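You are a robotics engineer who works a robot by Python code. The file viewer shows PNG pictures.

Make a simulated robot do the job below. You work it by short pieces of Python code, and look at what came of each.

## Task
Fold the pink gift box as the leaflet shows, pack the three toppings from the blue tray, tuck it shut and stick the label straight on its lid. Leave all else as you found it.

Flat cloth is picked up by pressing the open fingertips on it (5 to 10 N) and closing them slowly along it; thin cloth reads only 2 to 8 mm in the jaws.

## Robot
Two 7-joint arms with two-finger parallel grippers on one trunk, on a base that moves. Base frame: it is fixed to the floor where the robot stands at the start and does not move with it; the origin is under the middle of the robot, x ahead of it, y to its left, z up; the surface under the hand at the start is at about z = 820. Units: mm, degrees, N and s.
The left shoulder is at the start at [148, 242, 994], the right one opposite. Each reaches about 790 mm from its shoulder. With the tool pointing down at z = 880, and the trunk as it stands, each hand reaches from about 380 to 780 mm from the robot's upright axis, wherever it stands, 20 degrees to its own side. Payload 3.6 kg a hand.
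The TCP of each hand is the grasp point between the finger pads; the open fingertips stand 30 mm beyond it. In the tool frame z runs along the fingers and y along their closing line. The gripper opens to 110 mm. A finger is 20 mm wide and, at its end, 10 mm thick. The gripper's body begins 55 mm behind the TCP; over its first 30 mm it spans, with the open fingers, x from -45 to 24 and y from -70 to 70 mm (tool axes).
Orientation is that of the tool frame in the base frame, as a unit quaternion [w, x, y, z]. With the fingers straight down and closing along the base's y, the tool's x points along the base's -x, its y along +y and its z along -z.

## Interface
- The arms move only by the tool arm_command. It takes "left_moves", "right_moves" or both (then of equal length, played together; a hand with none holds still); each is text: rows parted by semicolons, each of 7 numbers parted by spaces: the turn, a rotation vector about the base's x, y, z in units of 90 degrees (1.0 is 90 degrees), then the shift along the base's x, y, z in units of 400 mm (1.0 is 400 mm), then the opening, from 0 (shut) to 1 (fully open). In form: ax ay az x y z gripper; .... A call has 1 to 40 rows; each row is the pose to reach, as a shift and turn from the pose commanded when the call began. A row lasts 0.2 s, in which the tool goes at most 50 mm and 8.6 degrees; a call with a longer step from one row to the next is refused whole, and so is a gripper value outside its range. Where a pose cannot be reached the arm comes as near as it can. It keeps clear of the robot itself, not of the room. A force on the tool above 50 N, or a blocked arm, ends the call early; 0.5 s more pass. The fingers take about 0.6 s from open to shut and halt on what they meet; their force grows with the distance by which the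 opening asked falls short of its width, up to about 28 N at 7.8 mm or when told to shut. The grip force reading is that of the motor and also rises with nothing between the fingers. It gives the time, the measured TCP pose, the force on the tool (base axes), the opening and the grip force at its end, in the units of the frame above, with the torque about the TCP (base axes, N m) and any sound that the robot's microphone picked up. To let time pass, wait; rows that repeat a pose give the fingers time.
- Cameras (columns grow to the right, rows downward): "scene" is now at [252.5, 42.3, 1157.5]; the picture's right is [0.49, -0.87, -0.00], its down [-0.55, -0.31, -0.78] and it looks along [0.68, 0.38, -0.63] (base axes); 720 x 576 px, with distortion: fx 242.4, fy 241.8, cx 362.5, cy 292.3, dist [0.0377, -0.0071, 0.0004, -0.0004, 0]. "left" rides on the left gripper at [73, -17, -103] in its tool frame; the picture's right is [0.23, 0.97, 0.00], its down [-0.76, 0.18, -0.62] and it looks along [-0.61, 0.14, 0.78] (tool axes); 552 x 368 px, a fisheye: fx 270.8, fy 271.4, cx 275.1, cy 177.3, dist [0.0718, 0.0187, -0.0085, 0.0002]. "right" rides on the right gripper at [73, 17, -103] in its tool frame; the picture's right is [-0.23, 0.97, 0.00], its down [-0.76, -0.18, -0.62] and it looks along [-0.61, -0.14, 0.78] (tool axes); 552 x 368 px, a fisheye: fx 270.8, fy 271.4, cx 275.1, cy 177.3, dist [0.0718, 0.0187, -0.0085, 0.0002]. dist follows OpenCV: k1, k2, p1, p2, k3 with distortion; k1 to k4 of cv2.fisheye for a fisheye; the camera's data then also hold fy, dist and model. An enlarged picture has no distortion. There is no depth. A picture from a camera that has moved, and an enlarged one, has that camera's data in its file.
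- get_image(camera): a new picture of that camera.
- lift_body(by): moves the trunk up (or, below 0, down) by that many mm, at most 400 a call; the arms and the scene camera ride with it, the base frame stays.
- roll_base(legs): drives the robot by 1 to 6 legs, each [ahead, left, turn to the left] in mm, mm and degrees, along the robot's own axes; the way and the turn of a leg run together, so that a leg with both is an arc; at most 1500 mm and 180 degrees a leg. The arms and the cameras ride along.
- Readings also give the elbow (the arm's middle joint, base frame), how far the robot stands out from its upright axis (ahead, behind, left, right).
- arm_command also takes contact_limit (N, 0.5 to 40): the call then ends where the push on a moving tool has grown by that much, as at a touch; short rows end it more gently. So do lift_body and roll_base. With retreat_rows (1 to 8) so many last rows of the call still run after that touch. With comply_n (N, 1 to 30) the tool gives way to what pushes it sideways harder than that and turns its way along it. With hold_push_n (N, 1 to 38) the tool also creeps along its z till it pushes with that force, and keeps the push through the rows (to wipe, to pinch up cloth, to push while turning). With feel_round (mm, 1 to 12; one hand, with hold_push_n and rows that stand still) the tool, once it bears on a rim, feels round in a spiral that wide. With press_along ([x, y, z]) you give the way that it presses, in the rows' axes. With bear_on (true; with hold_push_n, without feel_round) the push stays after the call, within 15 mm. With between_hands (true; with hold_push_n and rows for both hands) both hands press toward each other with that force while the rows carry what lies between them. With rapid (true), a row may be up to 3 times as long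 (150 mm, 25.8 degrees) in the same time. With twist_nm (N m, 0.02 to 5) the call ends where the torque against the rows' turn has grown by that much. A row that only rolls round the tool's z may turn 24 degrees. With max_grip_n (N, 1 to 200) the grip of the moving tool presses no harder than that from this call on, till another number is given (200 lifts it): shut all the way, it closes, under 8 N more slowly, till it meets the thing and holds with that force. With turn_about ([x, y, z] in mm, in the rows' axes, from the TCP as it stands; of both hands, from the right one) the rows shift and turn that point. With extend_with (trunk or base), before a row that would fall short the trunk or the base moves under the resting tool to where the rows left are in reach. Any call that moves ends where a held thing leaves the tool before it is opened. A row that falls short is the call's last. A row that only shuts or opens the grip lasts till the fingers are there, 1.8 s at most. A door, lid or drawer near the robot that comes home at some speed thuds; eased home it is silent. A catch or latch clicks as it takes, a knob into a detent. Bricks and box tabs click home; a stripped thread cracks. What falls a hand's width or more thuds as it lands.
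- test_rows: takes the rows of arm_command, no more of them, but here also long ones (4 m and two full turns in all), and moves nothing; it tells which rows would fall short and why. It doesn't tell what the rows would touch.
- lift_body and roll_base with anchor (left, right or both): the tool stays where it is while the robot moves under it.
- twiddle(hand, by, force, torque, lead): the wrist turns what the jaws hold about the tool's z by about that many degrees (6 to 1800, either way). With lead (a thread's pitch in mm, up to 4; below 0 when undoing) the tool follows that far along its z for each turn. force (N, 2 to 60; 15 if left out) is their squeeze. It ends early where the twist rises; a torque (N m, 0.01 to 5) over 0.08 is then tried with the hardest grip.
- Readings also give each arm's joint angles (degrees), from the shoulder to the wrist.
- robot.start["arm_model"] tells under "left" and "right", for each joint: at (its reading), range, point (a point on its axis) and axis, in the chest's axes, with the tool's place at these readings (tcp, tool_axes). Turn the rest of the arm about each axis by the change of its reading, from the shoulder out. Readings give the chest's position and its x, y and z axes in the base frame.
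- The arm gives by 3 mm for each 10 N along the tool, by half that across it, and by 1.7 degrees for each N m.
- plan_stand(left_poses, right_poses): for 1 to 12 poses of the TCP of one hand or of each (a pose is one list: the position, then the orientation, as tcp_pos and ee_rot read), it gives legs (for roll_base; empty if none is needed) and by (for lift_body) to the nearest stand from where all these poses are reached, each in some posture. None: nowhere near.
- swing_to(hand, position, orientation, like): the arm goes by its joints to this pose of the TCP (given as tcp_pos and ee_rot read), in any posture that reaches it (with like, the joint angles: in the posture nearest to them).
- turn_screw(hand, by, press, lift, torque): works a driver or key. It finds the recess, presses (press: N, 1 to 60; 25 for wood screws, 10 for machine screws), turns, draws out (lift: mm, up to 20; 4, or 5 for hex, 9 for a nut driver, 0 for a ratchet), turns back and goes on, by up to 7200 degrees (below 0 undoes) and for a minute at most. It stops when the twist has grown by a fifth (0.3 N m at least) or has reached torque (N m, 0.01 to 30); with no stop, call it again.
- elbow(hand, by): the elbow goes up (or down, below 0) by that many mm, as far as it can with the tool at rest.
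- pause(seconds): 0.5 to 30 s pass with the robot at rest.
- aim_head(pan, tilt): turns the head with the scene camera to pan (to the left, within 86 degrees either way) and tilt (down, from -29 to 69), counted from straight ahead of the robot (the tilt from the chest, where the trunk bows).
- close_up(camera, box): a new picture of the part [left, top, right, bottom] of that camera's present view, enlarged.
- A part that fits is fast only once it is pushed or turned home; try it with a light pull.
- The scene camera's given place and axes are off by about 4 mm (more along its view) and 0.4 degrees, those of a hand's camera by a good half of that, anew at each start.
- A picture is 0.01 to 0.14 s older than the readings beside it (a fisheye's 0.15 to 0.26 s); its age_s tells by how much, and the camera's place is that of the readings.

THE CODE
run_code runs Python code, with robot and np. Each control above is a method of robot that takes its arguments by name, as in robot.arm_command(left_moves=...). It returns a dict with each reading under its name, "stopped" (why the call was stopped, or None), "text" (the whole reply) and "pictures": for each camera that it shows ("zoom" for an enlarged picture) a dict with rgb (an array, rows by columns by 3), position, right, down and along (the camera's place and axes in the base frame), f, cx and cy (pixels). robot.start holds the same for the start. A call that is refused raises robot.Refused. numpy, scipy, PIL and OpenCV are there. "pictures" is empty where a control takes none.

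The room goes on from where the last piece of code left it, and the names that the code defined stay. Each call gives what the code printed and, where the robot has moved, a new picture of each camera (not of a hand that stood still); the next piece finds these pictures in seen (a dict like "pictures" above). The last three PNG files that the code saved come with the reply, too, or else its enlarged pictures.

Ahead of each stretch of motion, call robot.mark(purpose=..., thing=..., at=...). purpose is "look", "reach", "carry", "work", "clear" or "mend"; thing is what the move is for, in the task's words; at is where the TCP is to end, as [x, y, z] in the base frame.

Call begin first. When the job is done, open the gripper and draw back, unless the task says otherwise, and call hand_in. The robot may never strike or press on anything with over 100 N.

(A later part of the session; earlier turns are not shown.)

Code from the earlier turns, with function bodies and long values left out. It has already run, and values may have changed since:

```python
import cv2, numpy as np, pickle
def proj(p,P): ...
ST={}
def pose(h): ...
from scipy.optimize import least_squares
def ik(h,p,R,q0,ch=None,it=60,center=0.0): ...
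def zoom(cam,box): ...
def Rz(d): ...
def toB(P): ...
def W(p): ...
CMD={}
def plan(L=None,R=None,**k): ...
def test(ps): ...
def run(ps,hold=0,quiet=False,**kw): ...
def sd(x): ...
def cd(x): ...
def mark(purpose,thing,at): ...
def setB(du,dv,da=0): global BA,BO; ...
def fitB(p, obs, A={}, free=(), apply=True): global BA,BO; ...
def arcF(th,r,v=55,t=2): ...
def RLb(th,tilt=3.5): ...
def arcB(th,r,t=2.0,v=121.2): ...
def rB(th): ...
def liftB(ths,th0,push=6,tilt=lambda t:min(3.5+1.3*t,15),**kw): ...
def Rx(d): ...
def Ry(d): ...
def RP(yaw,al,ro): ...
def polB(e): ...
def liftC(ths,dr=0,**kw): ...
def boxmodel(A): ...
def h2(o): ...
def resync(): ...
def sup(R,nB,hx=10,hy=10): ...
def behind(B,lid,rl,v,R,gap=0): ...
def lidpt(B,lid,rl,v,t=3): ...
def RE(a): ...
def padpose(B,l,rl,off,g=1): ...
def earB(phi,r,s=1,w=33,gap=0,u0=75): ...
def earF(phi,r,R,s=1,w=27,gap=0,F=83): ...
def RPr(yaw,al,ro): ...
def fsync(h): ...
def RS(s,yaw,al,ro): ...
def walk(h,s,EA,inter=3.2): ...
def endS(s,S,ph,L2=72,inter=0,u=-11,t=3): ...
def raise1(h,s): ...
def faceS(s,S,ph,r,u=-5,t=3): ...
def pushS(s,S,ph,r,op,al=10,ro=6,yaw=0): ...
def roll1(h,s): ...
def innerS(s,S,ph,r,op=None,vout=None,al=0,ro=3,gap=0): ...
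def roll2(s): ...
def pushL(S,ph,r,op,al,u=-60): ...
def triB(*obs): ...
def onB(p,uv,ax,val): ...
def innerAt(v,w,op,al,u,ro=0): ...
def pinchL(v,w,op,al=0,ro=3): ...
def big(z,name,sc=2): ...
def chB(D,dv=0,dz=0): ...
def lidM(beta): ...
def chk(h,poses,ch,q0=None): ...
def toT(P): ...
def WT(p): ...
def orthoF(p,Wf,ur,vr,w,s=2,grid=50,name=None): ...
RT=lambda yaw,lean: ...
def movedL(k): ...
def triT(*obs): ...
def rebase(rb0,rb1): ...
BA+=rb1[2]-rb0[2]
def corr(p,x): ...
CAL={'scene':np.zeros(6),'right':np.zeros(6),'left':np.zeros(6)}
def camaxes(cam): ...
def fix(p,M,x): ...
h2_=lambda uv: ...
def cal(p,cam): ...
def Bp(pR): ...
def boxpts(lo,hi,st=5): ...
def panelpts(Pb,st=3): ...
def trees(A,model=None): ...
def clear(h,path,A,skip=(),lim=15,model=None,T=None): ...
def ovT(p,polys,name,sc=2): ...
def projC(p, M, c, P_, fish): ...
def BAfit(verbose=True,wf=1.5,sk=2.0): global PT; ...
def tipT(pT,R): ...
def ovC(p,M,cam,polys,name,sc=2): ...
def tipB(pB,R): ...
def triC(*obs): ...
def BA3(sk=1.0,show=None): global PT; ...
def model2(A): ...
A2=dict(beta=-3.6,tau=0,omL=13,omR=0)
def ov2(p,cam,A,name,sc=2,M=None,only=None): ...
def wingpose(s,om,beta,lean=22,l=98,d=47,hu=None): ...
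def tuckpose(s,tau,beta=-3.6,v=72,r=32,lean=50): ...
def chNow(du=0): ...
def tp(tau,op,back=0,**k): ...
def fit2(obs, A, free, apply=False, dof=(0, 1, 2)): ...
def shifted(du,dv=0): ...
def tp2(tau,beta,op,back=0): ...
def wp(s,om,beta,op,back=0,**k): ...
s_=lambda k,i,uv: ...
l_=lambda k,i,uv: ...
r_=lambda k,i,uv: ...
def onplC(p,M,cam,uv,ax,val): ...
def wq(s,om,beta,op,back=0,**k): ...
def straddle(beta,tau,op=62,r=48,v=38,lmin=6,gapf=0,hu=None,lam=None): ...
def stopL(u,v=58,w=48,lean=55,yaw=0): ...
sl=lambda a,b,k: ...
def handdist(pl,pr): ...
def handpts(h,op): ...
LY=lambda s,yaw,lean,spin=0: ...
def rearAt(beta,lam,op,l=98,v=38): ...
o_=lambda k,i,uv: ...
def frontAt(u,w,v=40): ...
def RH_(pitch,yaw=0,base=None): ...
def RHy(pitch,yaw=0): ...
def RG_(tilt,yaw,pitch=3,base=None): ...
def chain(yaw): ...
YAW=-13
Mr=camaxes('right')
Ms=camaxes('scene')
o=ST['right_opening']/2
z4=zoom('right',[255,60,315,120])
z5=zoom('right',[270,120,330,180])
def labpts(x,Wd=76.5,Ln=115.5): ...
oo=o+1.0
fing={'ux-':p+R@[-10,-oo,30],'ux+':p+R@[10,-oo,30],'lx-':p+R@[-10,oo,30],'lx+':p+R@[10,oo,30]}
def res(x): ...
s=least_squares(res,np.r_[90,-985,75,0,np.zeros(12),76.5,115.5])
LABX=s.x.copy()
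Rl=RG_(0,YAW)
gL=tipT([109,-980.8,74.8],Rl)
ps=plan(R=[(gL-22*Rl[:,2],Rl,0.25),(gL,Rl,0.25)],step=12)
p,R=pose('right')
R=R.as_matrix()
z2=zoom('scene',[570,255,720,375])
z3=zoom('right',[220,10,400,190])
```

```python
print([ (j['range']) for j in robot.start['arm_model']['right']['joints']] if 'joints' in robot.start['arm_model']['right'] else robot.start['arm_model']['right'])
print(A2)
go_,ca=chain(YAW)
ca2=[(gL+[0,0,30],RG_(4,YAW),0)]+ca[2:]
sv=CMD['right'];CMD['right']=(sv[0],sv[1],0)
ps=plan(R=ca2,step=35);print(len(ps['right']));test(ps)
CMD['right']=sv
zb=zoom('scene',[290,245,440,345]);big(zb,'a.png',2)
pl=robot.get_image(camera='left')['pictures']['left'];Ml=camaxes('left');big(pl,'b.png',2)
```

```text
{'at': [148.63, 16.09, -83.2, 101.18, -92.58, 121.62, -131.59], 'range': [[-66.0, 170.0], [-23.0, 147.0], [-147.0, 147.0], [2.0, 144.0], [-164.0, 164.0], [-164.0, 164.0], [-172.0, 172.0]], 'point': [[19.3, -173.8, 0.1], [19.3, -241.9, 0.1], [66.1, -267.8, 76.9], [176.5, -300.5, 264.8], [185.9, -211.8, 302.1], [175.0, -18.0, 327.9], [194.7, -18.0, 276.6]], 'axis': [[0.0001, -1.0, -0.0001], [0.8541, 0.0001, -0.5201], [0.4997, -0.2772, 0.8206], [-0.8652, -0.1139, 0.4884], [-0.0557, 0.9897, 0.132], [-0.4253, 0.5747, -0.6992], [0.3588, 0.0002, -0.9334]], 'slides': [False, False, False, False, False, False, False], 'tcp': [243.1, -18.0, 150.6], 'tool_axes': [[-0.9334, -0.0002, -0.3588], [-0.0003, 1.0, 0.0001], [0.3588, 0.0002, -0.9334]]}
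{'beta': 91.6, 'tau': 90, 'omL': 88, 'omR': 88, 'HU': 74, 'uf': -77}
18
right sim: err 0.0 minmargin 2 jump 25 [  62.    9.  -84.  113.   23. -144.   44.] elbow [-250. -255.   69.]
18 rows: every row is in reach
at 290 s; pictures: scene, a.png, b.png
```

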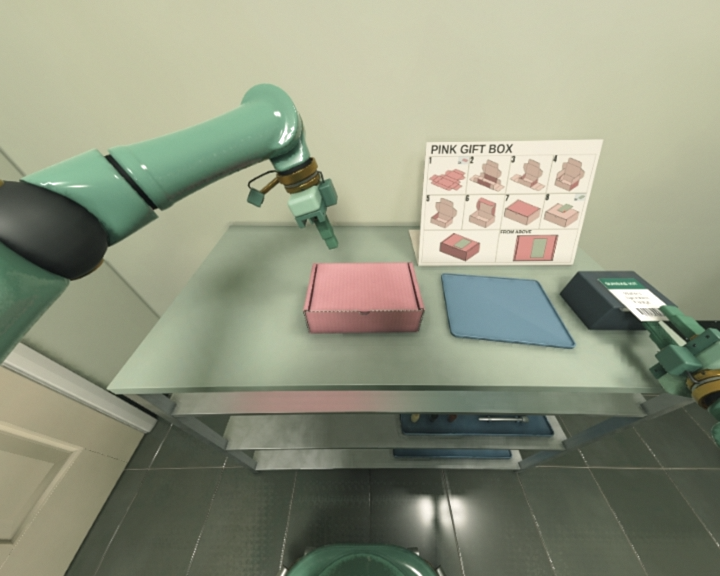

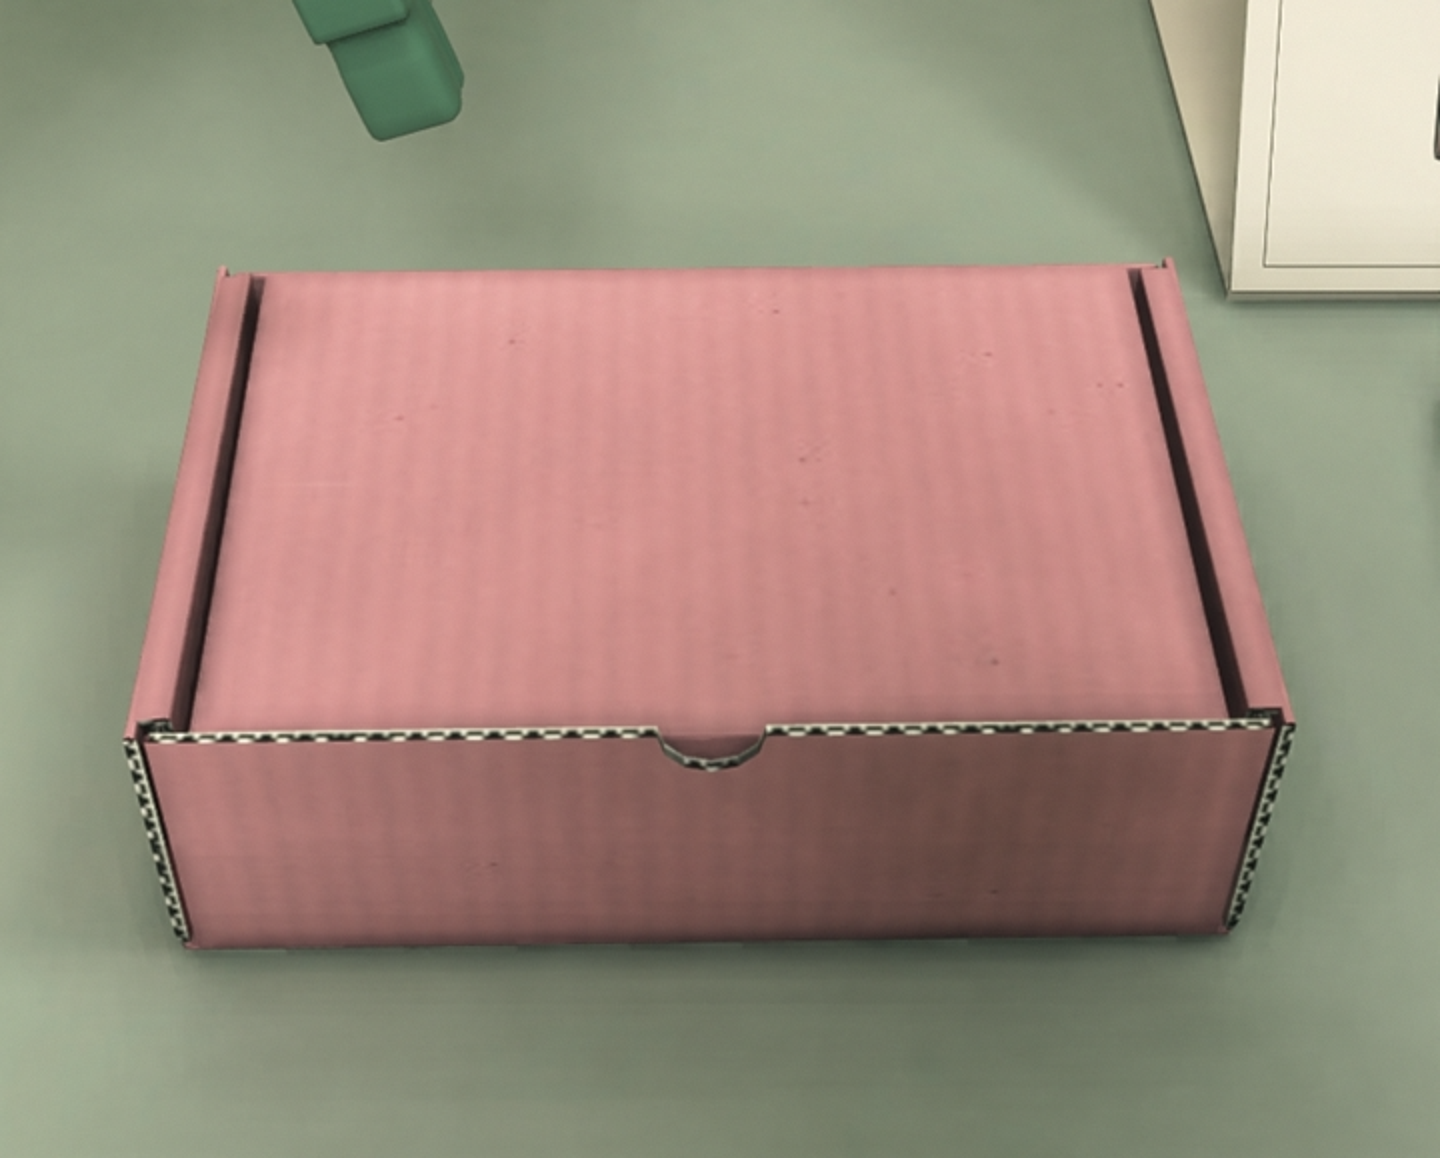

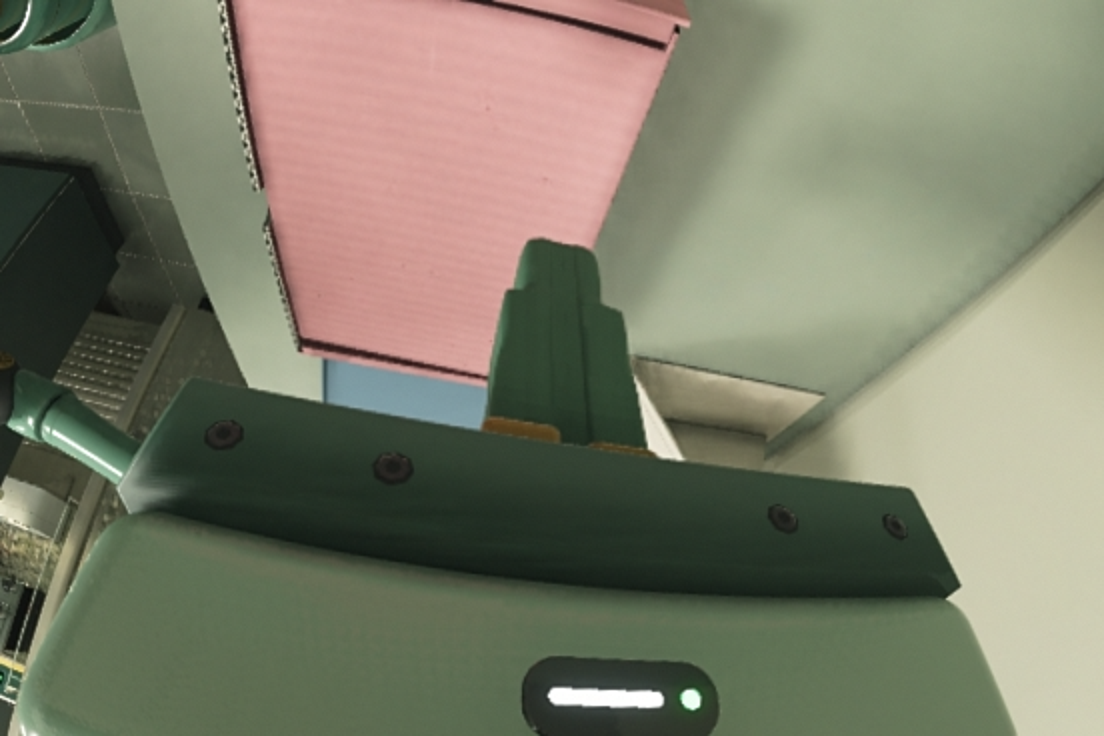

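```python
mark('reach','label',gL)
r=run({'right':[(gL,Rl,0.0)]})
mark('work','label',gL+[0,0,28])
ps=plan(R=[(gL+[0,0,28]-4*Rl[:,2],RG_(2,YAW),0)],step=10)
r=run(ps,contact_limit=12)
p,R=pose('right');R=R.as_matrix();print('tip',toT(p+R@[0,0,30]).round(1))
z2=zoom('scene',[570,235,720,355]);big(z2,'a.png',2)
```

```text
t 290.5 stopped: None
  left B [ 49.6  71.7 164.1] cmdB [ 50.  70. 165.] rotErr 0.4 F [0.3 0.  0.5] T [-12.  19.  20.] op 0.1 gf 21.8 q [107, 18, -82, 63, 134, -105, -10]
  right B [-120.1 -531.    78.8] cmdB [-117.9 -528.5   76.4] rotErr 0.4 F [ 1.  -0.1  3.2] T [-118. -338.   20.] op 0.0 gf 25.5 q [166, 146, -147, 117, 35, -20, -72]
  >> right joints allow a turn about the tool's z of: [0.0, 0.0]
t 292.1 stopped: None
  left B [ 49.7  71.5 163.9] cmdB [ 50.  70. 165.] rotErr 0.4 F [-0.4  0.  -0.3] T [ 11.  -9. -20.] op 0.1 gf 22.0 q [107, 18, -82, 63, 134, -105, -10]
  right B [-122.  -529.4  104.3] cmdB [-121.8 -527.5  104.6] rotErr 0.3 F [ 0.5 -0.2 -0.1] T [-21.   7.   0.] op 0.0 gf 24.9 q [164, 143, -144, 122, 35, -27, -64]
  >> right joints allow a turn about the tool's z of: [240.0, -220.0]
tip [ 104.9 -981.7  101.6]
at 292 s; pictures: scene, right, a.png
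```

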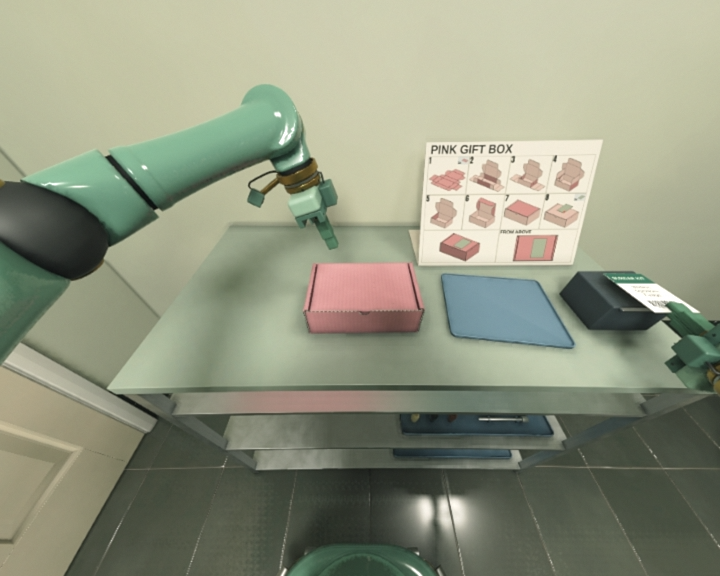

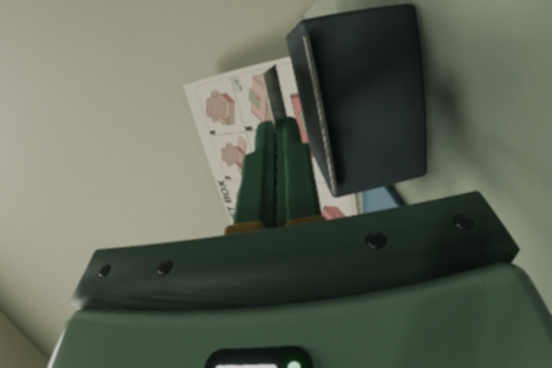

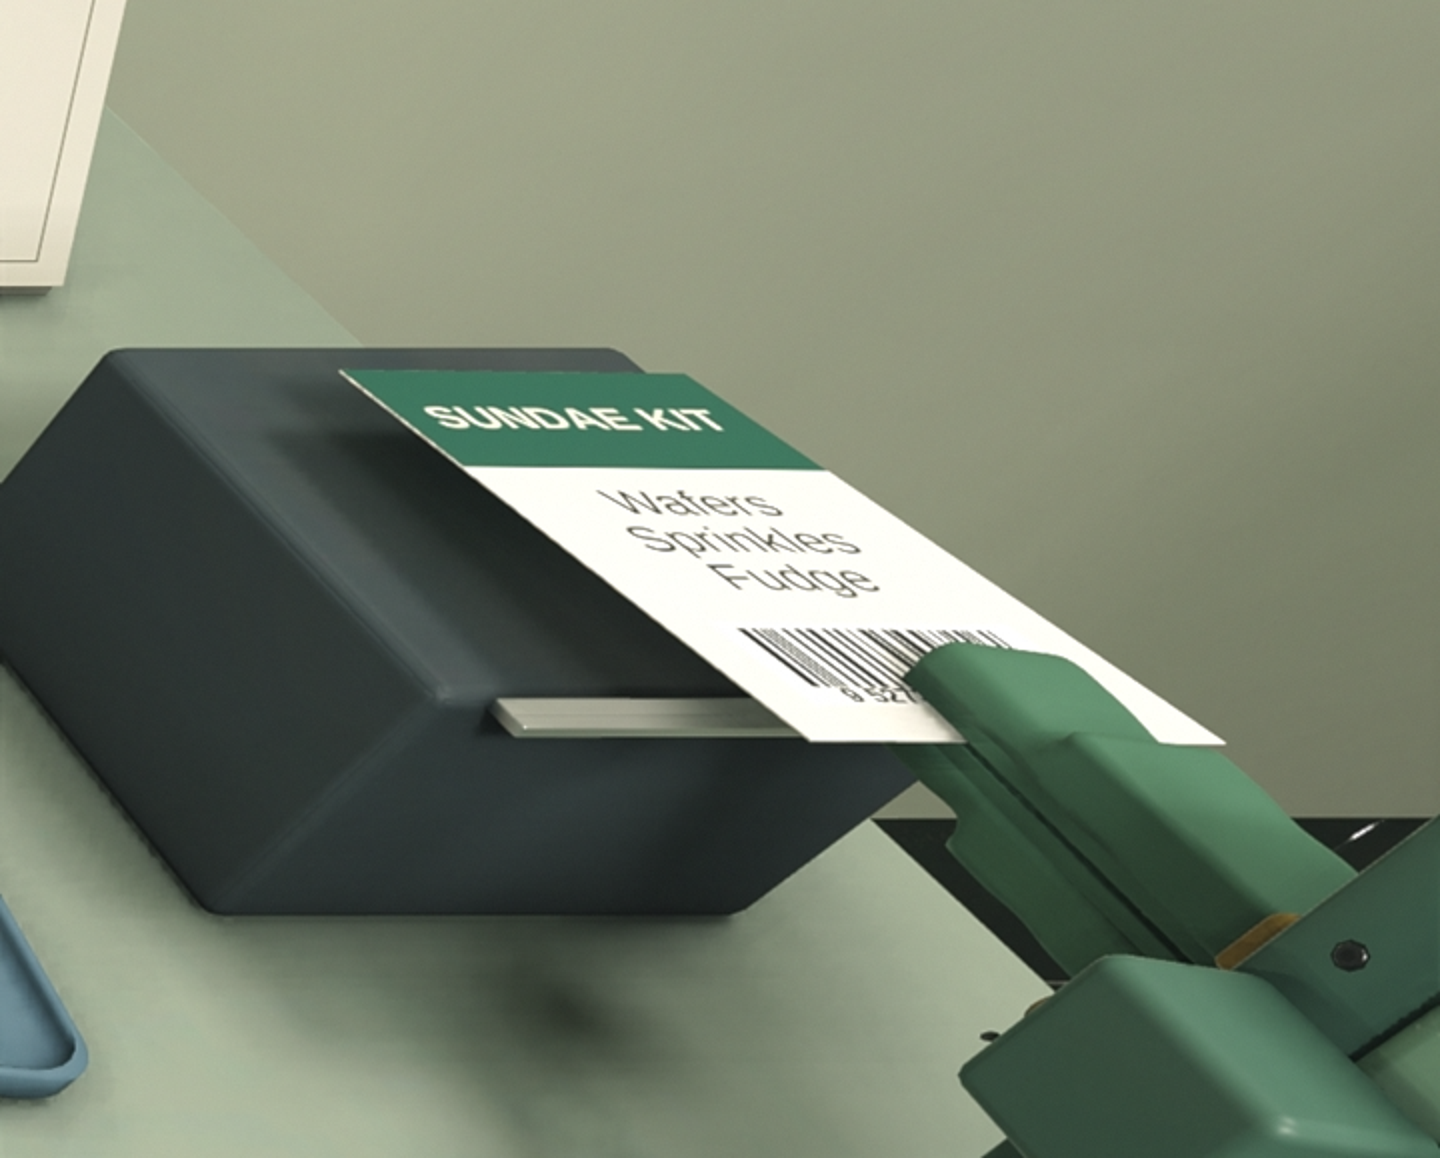

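```python
Ms=camaxes('scene');Mr=camaxes('right')
print('leaflet corner T',toT(W(onplC(zb,Ms,'scene',(1228,302),2,0))).round(), toT(W(onplC(z2,Ms,'scene',(55,295),2,0))).round())
x=fit2([(zb,Ms,'scene','SL',1,(124,740)),(zb,Ms,'scene','SR',1,(1295,726)),(zb,Ms,'scene','SL',2,(219,266)),(zb,Ms,'scene','SR',2,(1172,258)),(zb,Ms,'scene','SL',0,(176,940)),(zb,Ms,'scene','SR',0,(1240,928)),(pl,Ml,'left','SL',2,(690,25)),(pl,Ml,'left','SR',1,(301,354))],A2,[])
zr=zoom('right',[230,45,320,135]);big(zr,'b.png',2)
Wd,Ln=77,115.3
def labH(x):
    # label corners FL FR BR BL in the tool frame; x: front-edge middle (x,z), yaw in the pad plane, tilt, y offset
    c=np.array([[-Wd/2,0,0],[Wd/2,0,0],[Wd/2,0,Ln],[-Wd/2,0,Ln]])
    return c@(Ry(x[2])@Rx(x[3])).T+[x[0],x[4],x[1]]
p,R=pose('right');R=R.as_matrix();cs=CAL['scene']+np.r_[LABX[4:10],0]
def res(x):
    L=p+labH(x)@R.T
    return np.r_[np.concatenate([projC(z2,Ms,cs,L[i],False)[0]-h2_(uv) for i,uv in((0,(810,742)),(1,(1226,744)),(2,(686,374)),(3,(339,370)))]),x[4]/1.0]
s=least_squares(res,[0,16,-13,0,0]);print(s.x.round(1),s.fun.round(1));LH=s.x.copy()
print(toT(p+labH(LH)@R.T).round(1))
```

```text
leaflet corner T [ 343. -597.    0.] [  347. -1021.     0.]
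shift [ 0.6 -0.   0.5 -0. ] {} res [0, -1, 0, -1, 0, -1, 0, -2, 1, 4, -1, 3, 2, 1, -1, -1]
[ -0.8  14.1 -13.7   0.1  -0.1] [ 0.1 -0.2 -0.1  0.2  0.1 -0.1 -0.   0.2 -0.1]
[[   89.2  -938.8   103.7]
 [   90.1 -1015.8   102.5]
 [  205.  -1014.2    92.2]
 [  204.   -937.2    93.5]]
at 292 s; pictures: b.png
```

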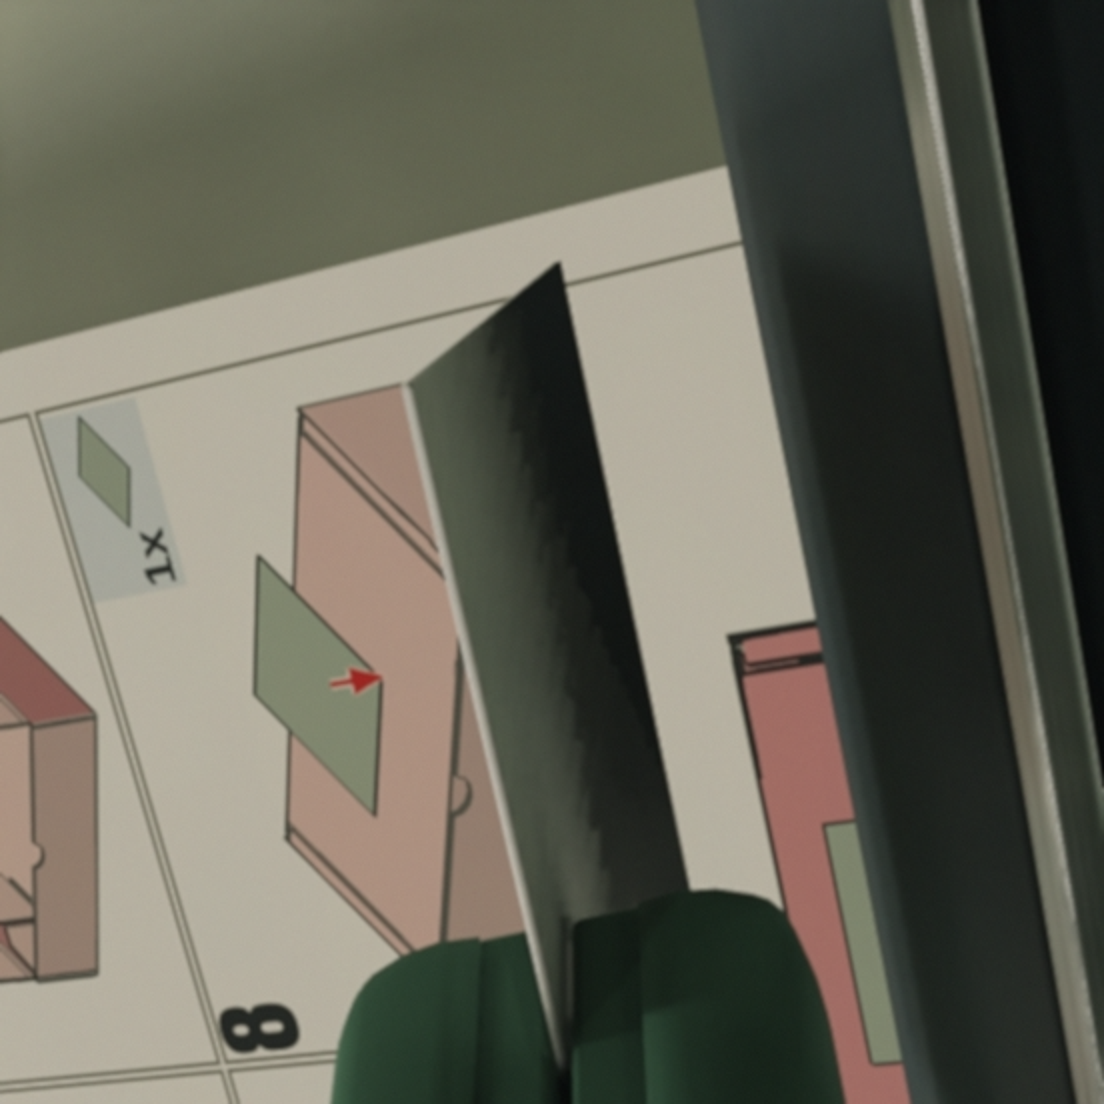

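```python
setB(*x[:3])
Hh=cv2.getPerspectiveTransform(np.float32([[806,624],[1121,624],[1081,827],[775,827]]),np.float32([[77,118],[77,-118],[-77,-118],[-77,118]]))
q=cv2.perspectiveTransform(np.float32([[[935,649],[1037,649],[1009,803],[908,803]]]),Hh)[0];print(q.round(1),q.mean(0))
def labpose(th,far,LHx=None):
    x=LH if LHx is None else LHx
    zl=np.array([cd(th),0,-sd(th)]);xl=np.array([0,-1.,0]);Rr=Rz(BA)@np.c_[xl,np.cross(zl,xl),zl]@(Ry(x[2])@Rx(x[3])).T
    return W(far)-Rr@labH(x)[2:].mean(0),Rr
pH,RH2=labpose(9,[57,-20,92])
wp=ca[2:5]+[(labpose(11,[50,-45,118])[0],labpose(11,[50,-45,118])[1],0),(pH,RH2,0)]
ps=plan(R=wp,step=35);test(ps)
print('label lowest w / farthest a',[ (toT(p_+labH(LH)@R_.T)[:,2].min().round(),toT(p_+labH(LH)@R_.T)[:,0].max().round(),toT(p_)[1].round()) for p_,R_,g_ in ps['right']])
clear('right',ps['right'],A2,model=model2,lim=25)
```

```text
BO [657.2 180.  820. ] BA -6.76
[[ 58.5  18.1]
 [ 58.5 -58.5]
 [-58.3 -59. ]
 [-58.3  18.6]] [  0.1 -20.2]
right sim: err 23.4 minmargin 0 jump 26 [  63.    9.  -82.  115.   24. -145.   42.] elbow [-246. -255.   78.]
17 rows: every row is in reach
label lowest w / farthest a [(np.float64(103.0), np.float64(221.0), np.float64(-959.0)), (np.float64(112.0), np.float64(238.0), np.float64(-941.0)), (np.float64(119.0), np.float64(253.0), np.float64(-919.0)), (np.float64(117.0), np.float64(265.0), np.float64(-894.0)), (np.float64(116.0), np.float64(277.0), np.float64(-863.0)), (np.float64(115.0), np.float64(289.0), np.float64(-826.0)), (np.float64(113.0), np.float64(298.0), np.float64(-786.0)), (np.float64(111.0), np.float64(302.0), np.float64(-744.0)), (np.float64(110.0), np.float64(300.0), np.float64(-705.0)), (np.float64(110.0), np.float64(295.0), np.float64(-665.0)), (np.float64(109.0), np.float64(291.0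), np.float64(-626.0)), (np.float64(108.0), np.float64(286.0), np.float64(-588.0)), (np.float64(107.0), np.float64(282.0), np.float64(-553.0)), (np.float64(113.0), np.float64(265.0), np.float64(-523.0)), (np.float64(117.0), np.float64(246.0), np.float64(-497.0)), (np.float64(112.0), np.float64(243.0), np.float64(-478.0)), (np.float64(92.0), np.float64(249.0), np.float64(-463.0))]
right clearance {('f+', 'F'): (23.2, 16), ('f+', 'lid'): (24.6, 16)}
at 292 s; pictures: scene
```

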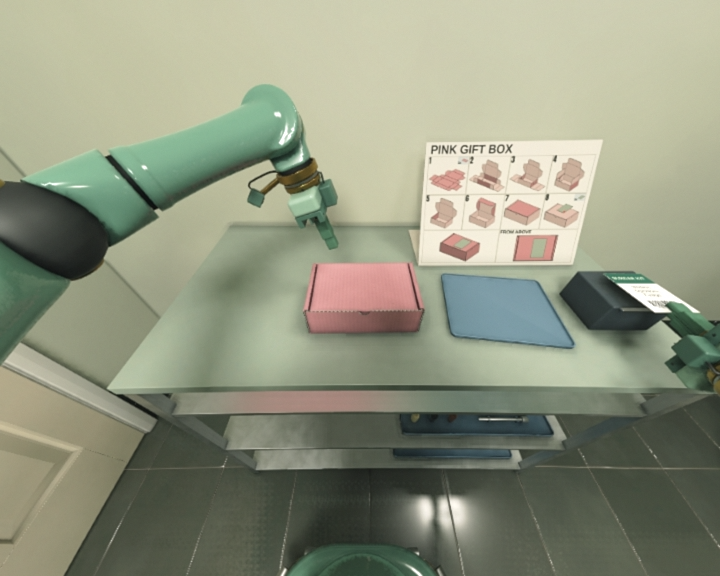

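```python
def tp(pT,tilt,dy): 
    Rr=RG_(tilt,YAW+dy);return (tipT(pT,Rr),Rr,0)
wp=[tp([165,-905,148],14,0),tp([200,-740,156],18,7),tp([180,-570,146],14,4),(pH,RH2,0)]
ps=plan(R=wp,step=33);test(ps)
q=np.array(ST['right_joint angles'],float)
for p_,R_,g_ in ps['right']:
    q,ep,er,P=ik('right',p_,R_,q,it=25,center=0.05);Lb=toT(p_+labH(LH)@R_.T)
    print(q.round(),round(ep,1),'elbow T',toT(P[3]).round(),'wrist',toT(P[5]).round(),'label w',Lb[:,2].min().round(),'a',Lb[:,0].max().round())
print(toT(np.array(ST['right_elbow'])) if 'right_elbow' in ST else [k for k in ST])
```

```text
right sim: err 24.3 minmargin 0 jump 28 [  63.    9.  -81.  115.   24. -145.   41.] elbow [-248. -255.   76.]
18 rows: every row is in reach
[ 164.  136. -147.  124.   27.  -33.  -48.] 0.2 elbow T [-374. -910.   77.] wrist [ -93. -917.  143.] label w 102.0 a 219.0
[ 161.  125. -147.  126.   19.  -41.  -28.] 21.6 elbow T [-358. -949.  124.] wrist [ -77. -907.  178.] label w 111.0 a 234.0
[ 146.  106. -144.  128.   13.  -48.   -0.] 0.0 elbow T [-326. -989.  213.] wrist [ -58. -881.  190.] label w 118.0 a 248.0
[ 129.   96. -128.  129.   19.  -56.    8.] 0.0 elbow T [-291. -997.  257.] wrist [ -41. -858.  209.] label w 119.0 a 260.0
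[ 119.   90. -118.  130.   22.  -60.   12.] 0.0 elbow T [-264. -996.  270.] wrist [ -30. -835.  216.] label w 120.0 a 272.0
[ 112.   85. -111.  131.   26.  -66.   15.] 0.0 elbow T [-235. -992.  275.] wrist [ -19. -807.  222.] label w 121.0 a 283.0
[ 107.   79. -105.  132.   30.  -72.   17.] 0.0 elbow T [-204. -985.  275.] wrist [  -9. -776.  227.] label w 121.0 a 292.0
[ 104.   73. -100.  132.   34.  -78.   19.] 0.0 elbow T [-173. -974.  272.] wrist [  -4. -743.  232.] label w 120.0 a 297.0
[101.  68. -96. 134.  38. -86.  22.] 0.0 elbow T [-146. -961.  266.] wrist [  -5. -710.  234.] label w 119.0 a 296.0
[ 97.  60. -93. 135.  40. -97.  29.] 0.0 elbow T [-113. -941.  255.] wrist [  -9. -672.  230.] label w 120.0 a 293.0
[  94.   53.  -91.  135.   44. -109.   35.] 0.0 elbow T [ -82. -915.  241.] wrist [ -14. -633.  226.] label w 120.0 a 289.0
[  91.   45.  -89.  134.   47. -119.   40.] 0.0 elbow T [ -54. -883.  225.] wrist [ -19. -596.  220.] label w 119.0 a 285.0
[  88.   37.  -87.  131.   50. -129.   45.] 0.0 elbow T [ -34. -849.  206.] wrist [ -24. -560.  214.] label w 118.0 a 281.0
[  84.   30.  -86.  129.   51. -138.   49.] 0.0 elbow T [ -22. -815.  183.] wrist [ -29. -527.  206.] label w 116.0 a 277.0
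[  79.   24.  -84.  126.   47. -144.   50.] 0.0 elbow T [ -20. -782.  154.] wrist [ -37. -496.  192.] label w 113.0 a 271.0
[  73.   18.  -83.  122.   41. -147.   48.] 0.0 elbow T [ -27. -752.  123.] wrist [ -46. -468.  174.] label w 107.0 a 264.0
[  67.   13.  -82.  119.   32. -147.   45.] 0.0 elbow T [ -38. -726.   97.] wrist [ -55. -444.  157.] label w 99.0 a 256.0
[  63.    9.  -81.  115.   24. -145.   41.] 0.0 elbow T [ -51. -705.   76.] wrist [ -63. -423.  141.] label w 92.0 a 249.0
[-386.5 -886.6   57.9]
at 292 s; pictures: scene
```

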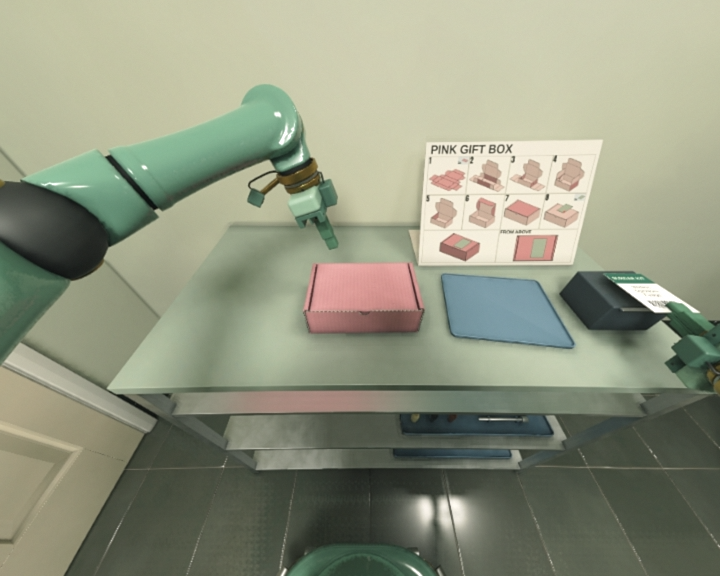

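```python
mark('carry','label',pH)
r=run(ps)
print('elbow T',toT(np.array(ST['right_elbow'])).round())
Ms=camaxes('scene');Mr=camaxes('right');Ml=camaxes('left')
zb=zoom('scene',[290,235,440,345]);big(zb,'a.png',2)
zl=zoom('left',[90,0,350,200]);big(zl,'b.png',2)
zr=zoom('right',[200,20,380,200]);big(zr,'c.png',2)
p,R=pose('right');R=R.as_matrix();print(toB(p+labH(LH)@R.T).round(1))
```

```text
t 298.9 stopped: None
  left B [ 50.   71.2 164. ] cmdB [ 50.1  69.6 165. ] rotErr 0.4 F [-0.3 -0.6 -0.2] T [  1. -10. -20.] op 0.1 gf 21.9 q [107, 18, -82, 63, 134, -105, -10]
  right B [-71.5 -19.2 110.5] cmdB [-70.6 -17.5 112.1] rotErr 0.4 F [ 0.3  0.4 -0.1] T [10.  1. 10.] op 0.0 gf 24.4 q [71, 10, -88, 116, 41, -156, 59]
  >> right joints allow a turn about the tool's z of: [190.0, -240.0]
elbow T [ -25. -713.  110.]
[[-57.7  16.8 108.6]
 [-57.8 -60.2 108.1]
 [ 56.  -60.1  89.7]
 [ 56.1  16.9  90.3]]
at 299 s; pictures: scene, right, a.png, b.png, c.png
```

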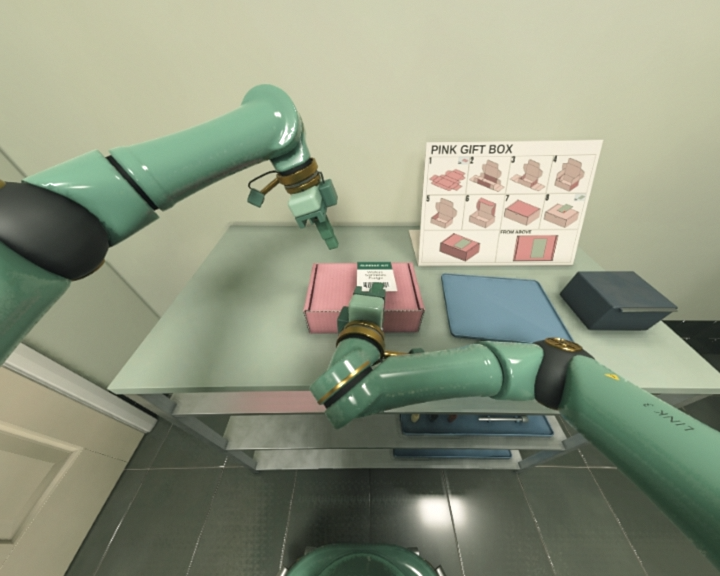

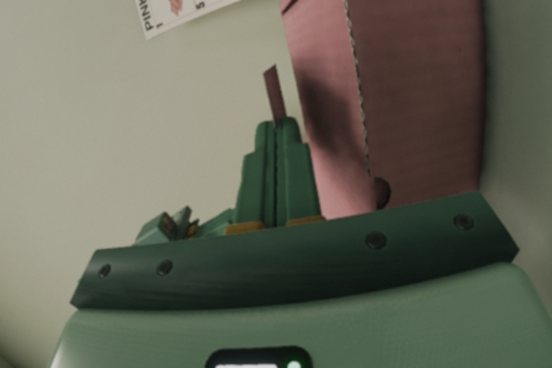

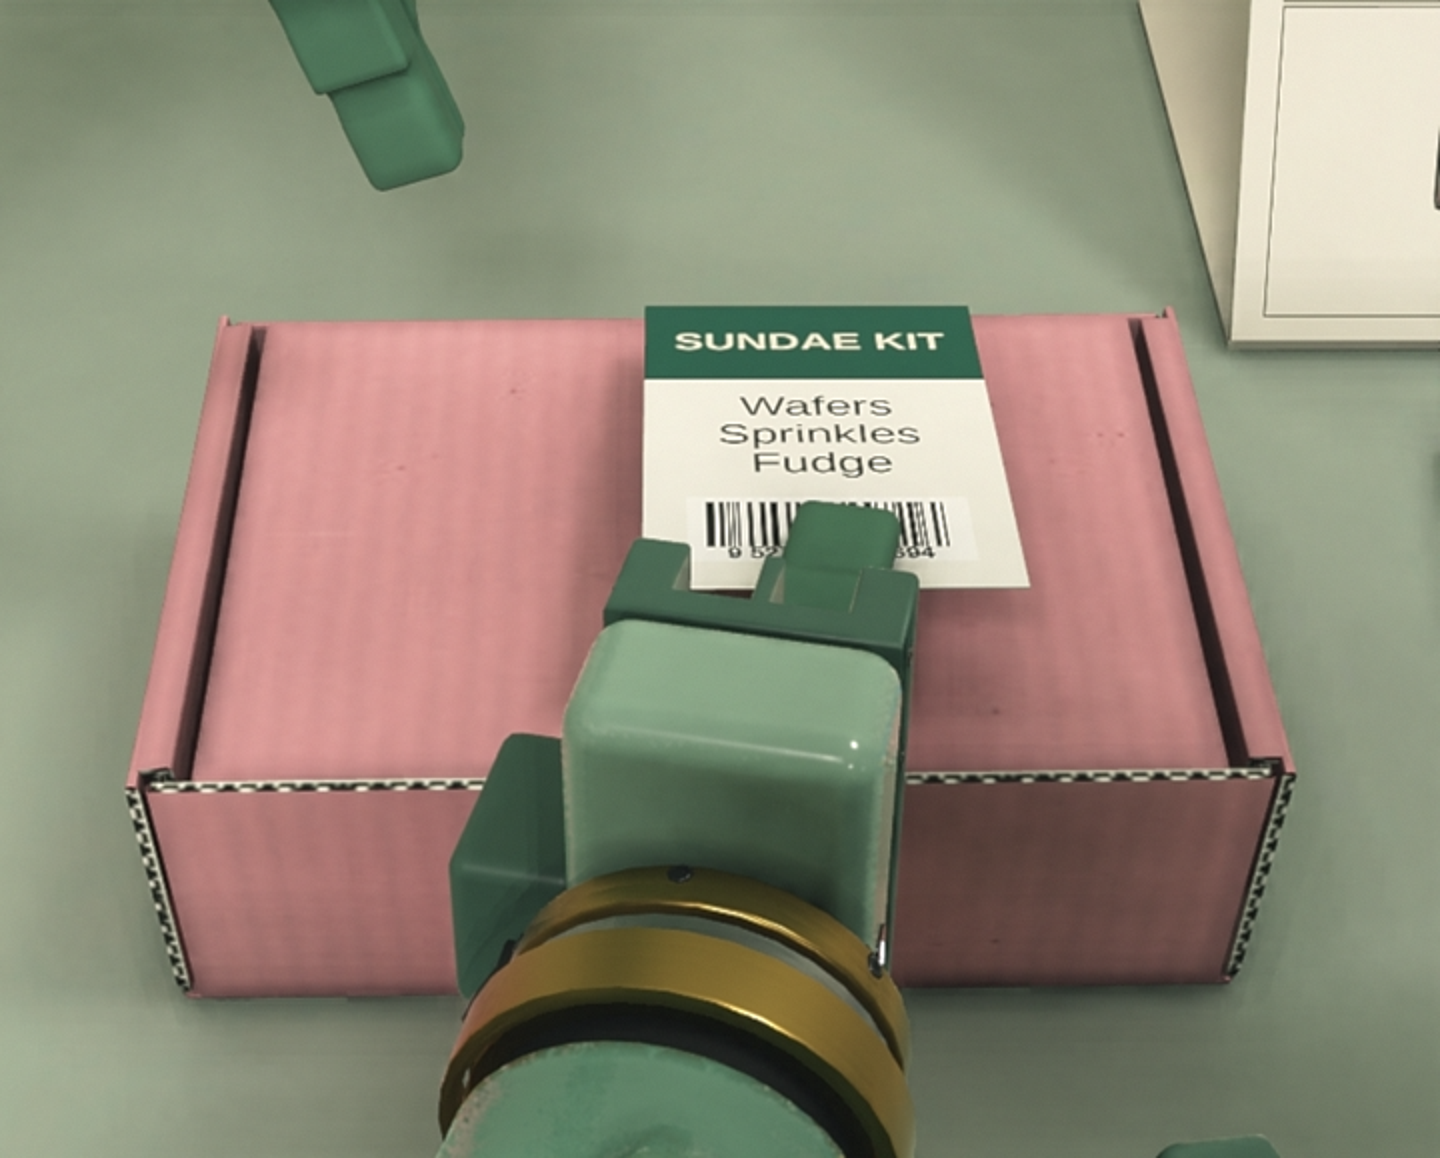

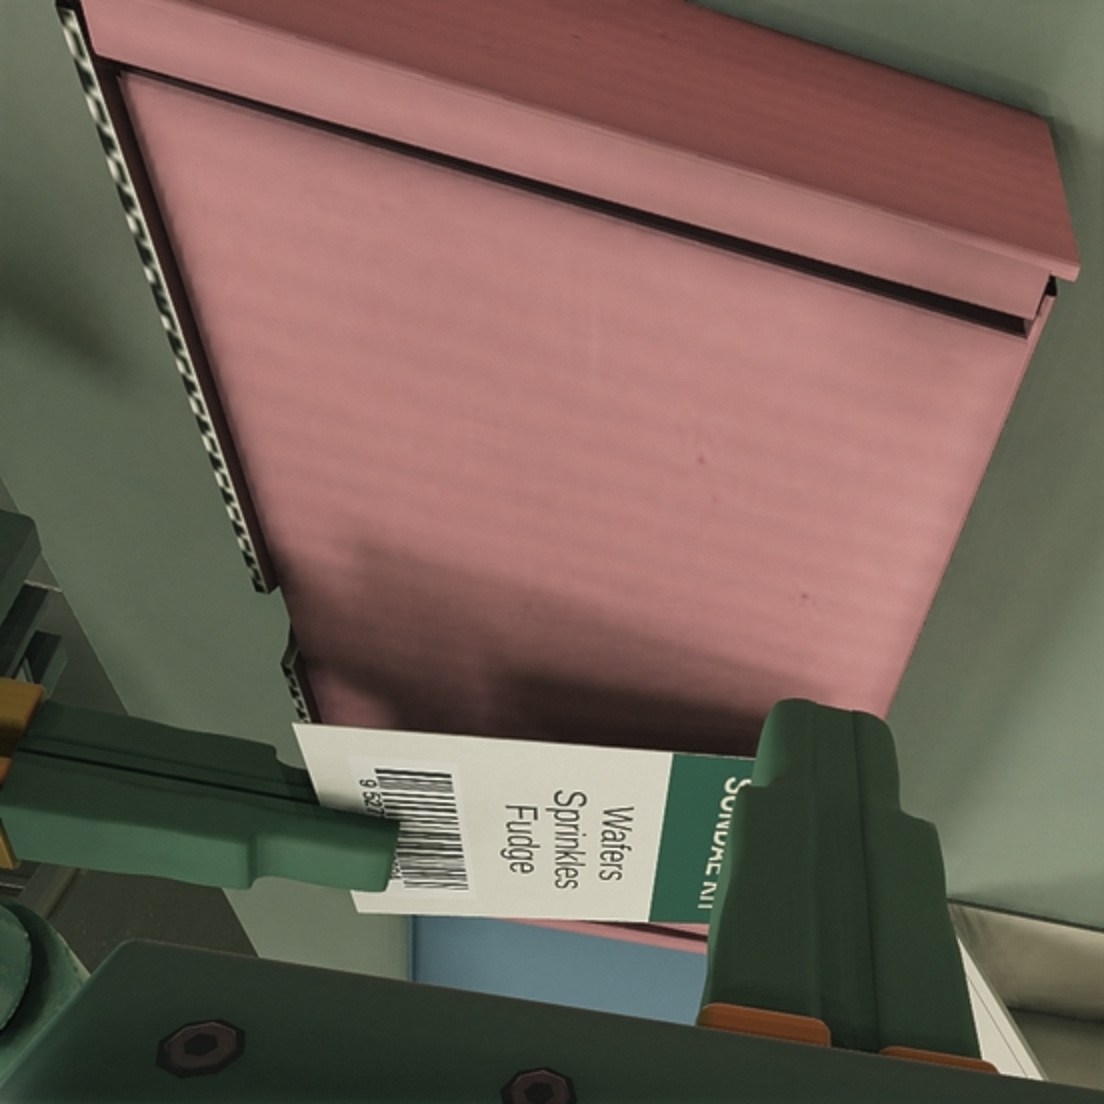

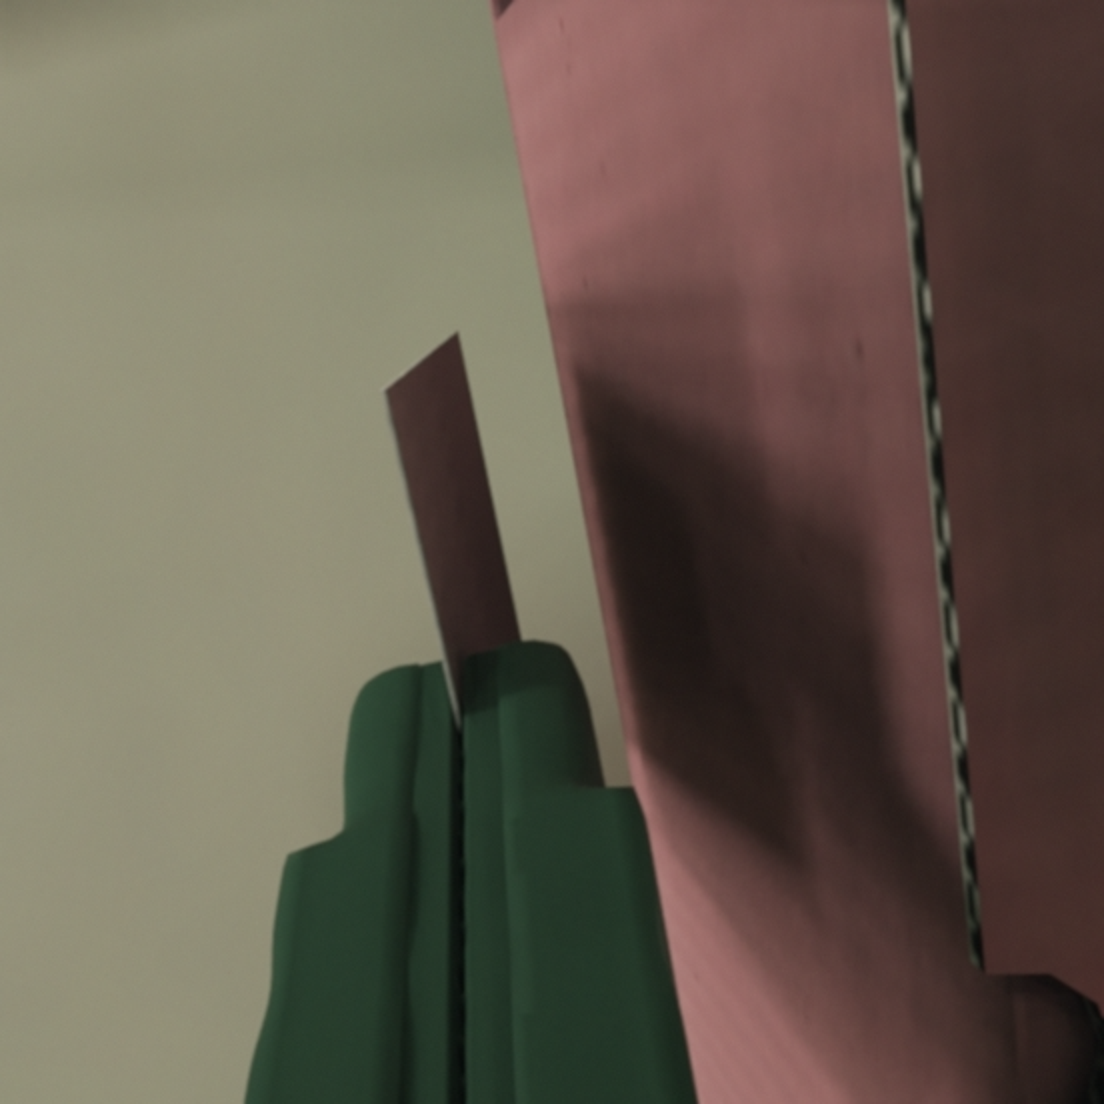

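```python
def labB(x,hd=29):
    c=np.array([[-Ln,Wd/2,0],[-Ln,-Wd/2,0],[0,-Wd/2,0],[0,Wd/2,0],[-hd,Wd/2,0],[-hd,-Wd/2,0]])  # FL FR BR BL hL hR from far-edge middle
    return c@(Rz(x[3])@Ry(x[4])@Rx(x[5])).T+x[:3]
def fitlab(obsBox,obsLab,x0,flat=False):
    cams=sorted({o[2] for o in obsBox+obsLab})
    def res(x):
        C={c:CAL[c]+np.r_[x[8+6*i:14+6*i],0] for i,c in enumerate(cams)};L=labB(x[:6],x[6]);out=[]
        for p_,M,c,X,uv in obsBox:
            X=np.array(X,float); 
            if abs(X[1])<20: X[0]+=x[7]
            out+=list((projC(p_,M,C[c],W(X),c!='scene')[0]-h2_(uv))/1.5)
        for p_,M,c,i,uv in obsLab: out+=list((projC(p_,M,C[c],W(L[i]),c!='scene')[0]-h2_(uv))/0.8)
        pr=np.concatenate([np.r_[x[8+6*i:11+6*i]/3,x[11+6*i:14+6*i]/0.5] for i in range(len(cams))])
        return np.r_[out,pr,(x[6]-29)/3,x[7]/2]
    s=least_squares(res,np.r_[x0,29,0,np.zeros(6*len(cams))])
    print('far middle',s.x[:3].round(1),'yaw,tilt,roll',s.x[3:6].round(2),'hd',s.x[6:8].round(1),cams,s.x[8:].round(1));print(s.fun[:2*len(obsBox+obsLab)].round(1));return s.x
S_=(zb,Ms,'scene');L_=(zl,Ml,'left');R_c=(zr,Mr,'right')
ob=[(*S_,(-77,118,73.5),(128,789)),(*S_,(-77,-118,73.5),(1297,775)),(*S_,(77,118,73.5),(221,316)),(*S_,(77,-118,73.5),(1174,307)),(*S_,(-77,118,3),(178,988)),(*S_,(-77,-118,3),(1240,976)),
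    (*L_,(77,118,73.5),(1080,268)),(*L_,(-77,11,73.5),(258,592)),(*L_,(-77,-11,73.5),(284,668)),(*R_c,(-77,-11,73.5),(984,972))]
ol=[(*S_,3,(646,306)),(*S_,2,(967,306)),(*S_,1,(1030,587)),(*S_,4,(644,379)),(*S_,5,(984,379)),(*L_,0,(293,723)),(*L_,1,(357,912)),(*L_,4,(673,753)),(*L_,5,(649,921)),(*R_c,1,(386,390)),(*R_c,2,(458,332))]
xf=fitlab(ob,ol,[56,-21,90,0,9,0])
```

```text
far middle [ 56.5 -26.   90.8] yaw,tilt,roll [-0.5  9.3  0.7] hd [34.6 -1.5] ['left', 'right', 'scene'] [ 0.3  1.5  0.4  0.6 -0.3  0.5 -1.8 -5.2  5.6 -0.7  0.4 -0.4  1.5 -0.6 -2.5 -0.  -0.1  0. ]
[-0.2  0.2 -1.9 -0.6 -0.3 -0.  -1.6 -0.4  0.7  2.6 -1.7  1.2  1.1  1.5 -0.3  2.7 -0.7  0.7  0.1 -0.6 -0.3 -0.9  1.5  0.1  0.2 -0.9  0.4 -0.5  0.9  0.5 -1.5
 -0.9  1.2 -0.9  0.1 -1.1  0.4 -0.1 -0.2  0.   0.2  0.4]
at 299 s; pictures: none, as the robot has not moved
```

```python
pc,Rc,_=CMD['right'];farW=pc+Rc@labH(LH)[2:].mean(0)
dR=Rz(BA)@Rz(0.5)@Ry(-0.3)@Rx(-0.5)@Rz(-BA);Rn=dR@Rc
def rp(d): return farW+Rz(BA)@np.array(d,float)-Rn@labH(LH)[2:].mean(0)
RLt=LY(1,90,10)
ps=plan(R=[(rp([1,5,-7]),Rn,0),(rp([1,5,-14.5]),Rn,0)],L=[(tipB([52,5,112],LY(1,90,12)),LY(1,90,12),0),(tipB([53,-18,90],RLt),RLt,0)],step=14)
test(ps);clear('right',ps['right'],A2,model=model2,lim=15)
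mark('carry','label',rp([1,5,-14.5]))
r=run(ps)
Ms=camaxes('scene');Mr=camaxes('right');Ml=camaxes('left')
zb=zoom('scene',[290,235,440,345]);big(zb,'a.png',2)
zr=zoom('right',[230,40,340,150]);big(zr,'c.png',2)
```

```text
left sim: err 0.0 minmargin 21 jump 3 [ 100.   -2.  -73.   44.  119. -112.   -6.] elbow [-165.  207.  267.]
right sim: err 0.0 minmargin 13 jump 7 [  53.    7.  -75.  113.    4. -130.   25.] elbow [-282. -245.   41.]
7 rows: every row is in reach
right clearance {('f+', 'F'): (8.2, 6), ('f+', 'lid'): (9.5, 6), ('f+', 'tuck'): (10.8, 6)}
t 300.8 stopped: None
  left B [ 52.8 -11.1 118.7] cmdB [ 53.  -12.8 119.5] rotErr 0.2 F [-0.6  1.2 -0.5] T [ -8. -21. -10.] op 0.1 gf 22.1 q [105, -1, -86, 45, 128, -105, -9]
  right B [-69.9 -14.1  94.2] cmdB [-69.7 -13.4  96.9] rotErr 0.2 F [-0.1 -0.1  0. ] T [ -2.  20. -10.] op 0.0 gf 24.4 q [69, 10, -89, 113, 34, -150, 54]
  >> left joints allow a turn about the tool's z of: [170.0, -190.0]
  >> right joints allow a turn about the tool's z of: [190.0, -250.0]
at 301 s; pictures: scene, right, left, a.png, c.png
```

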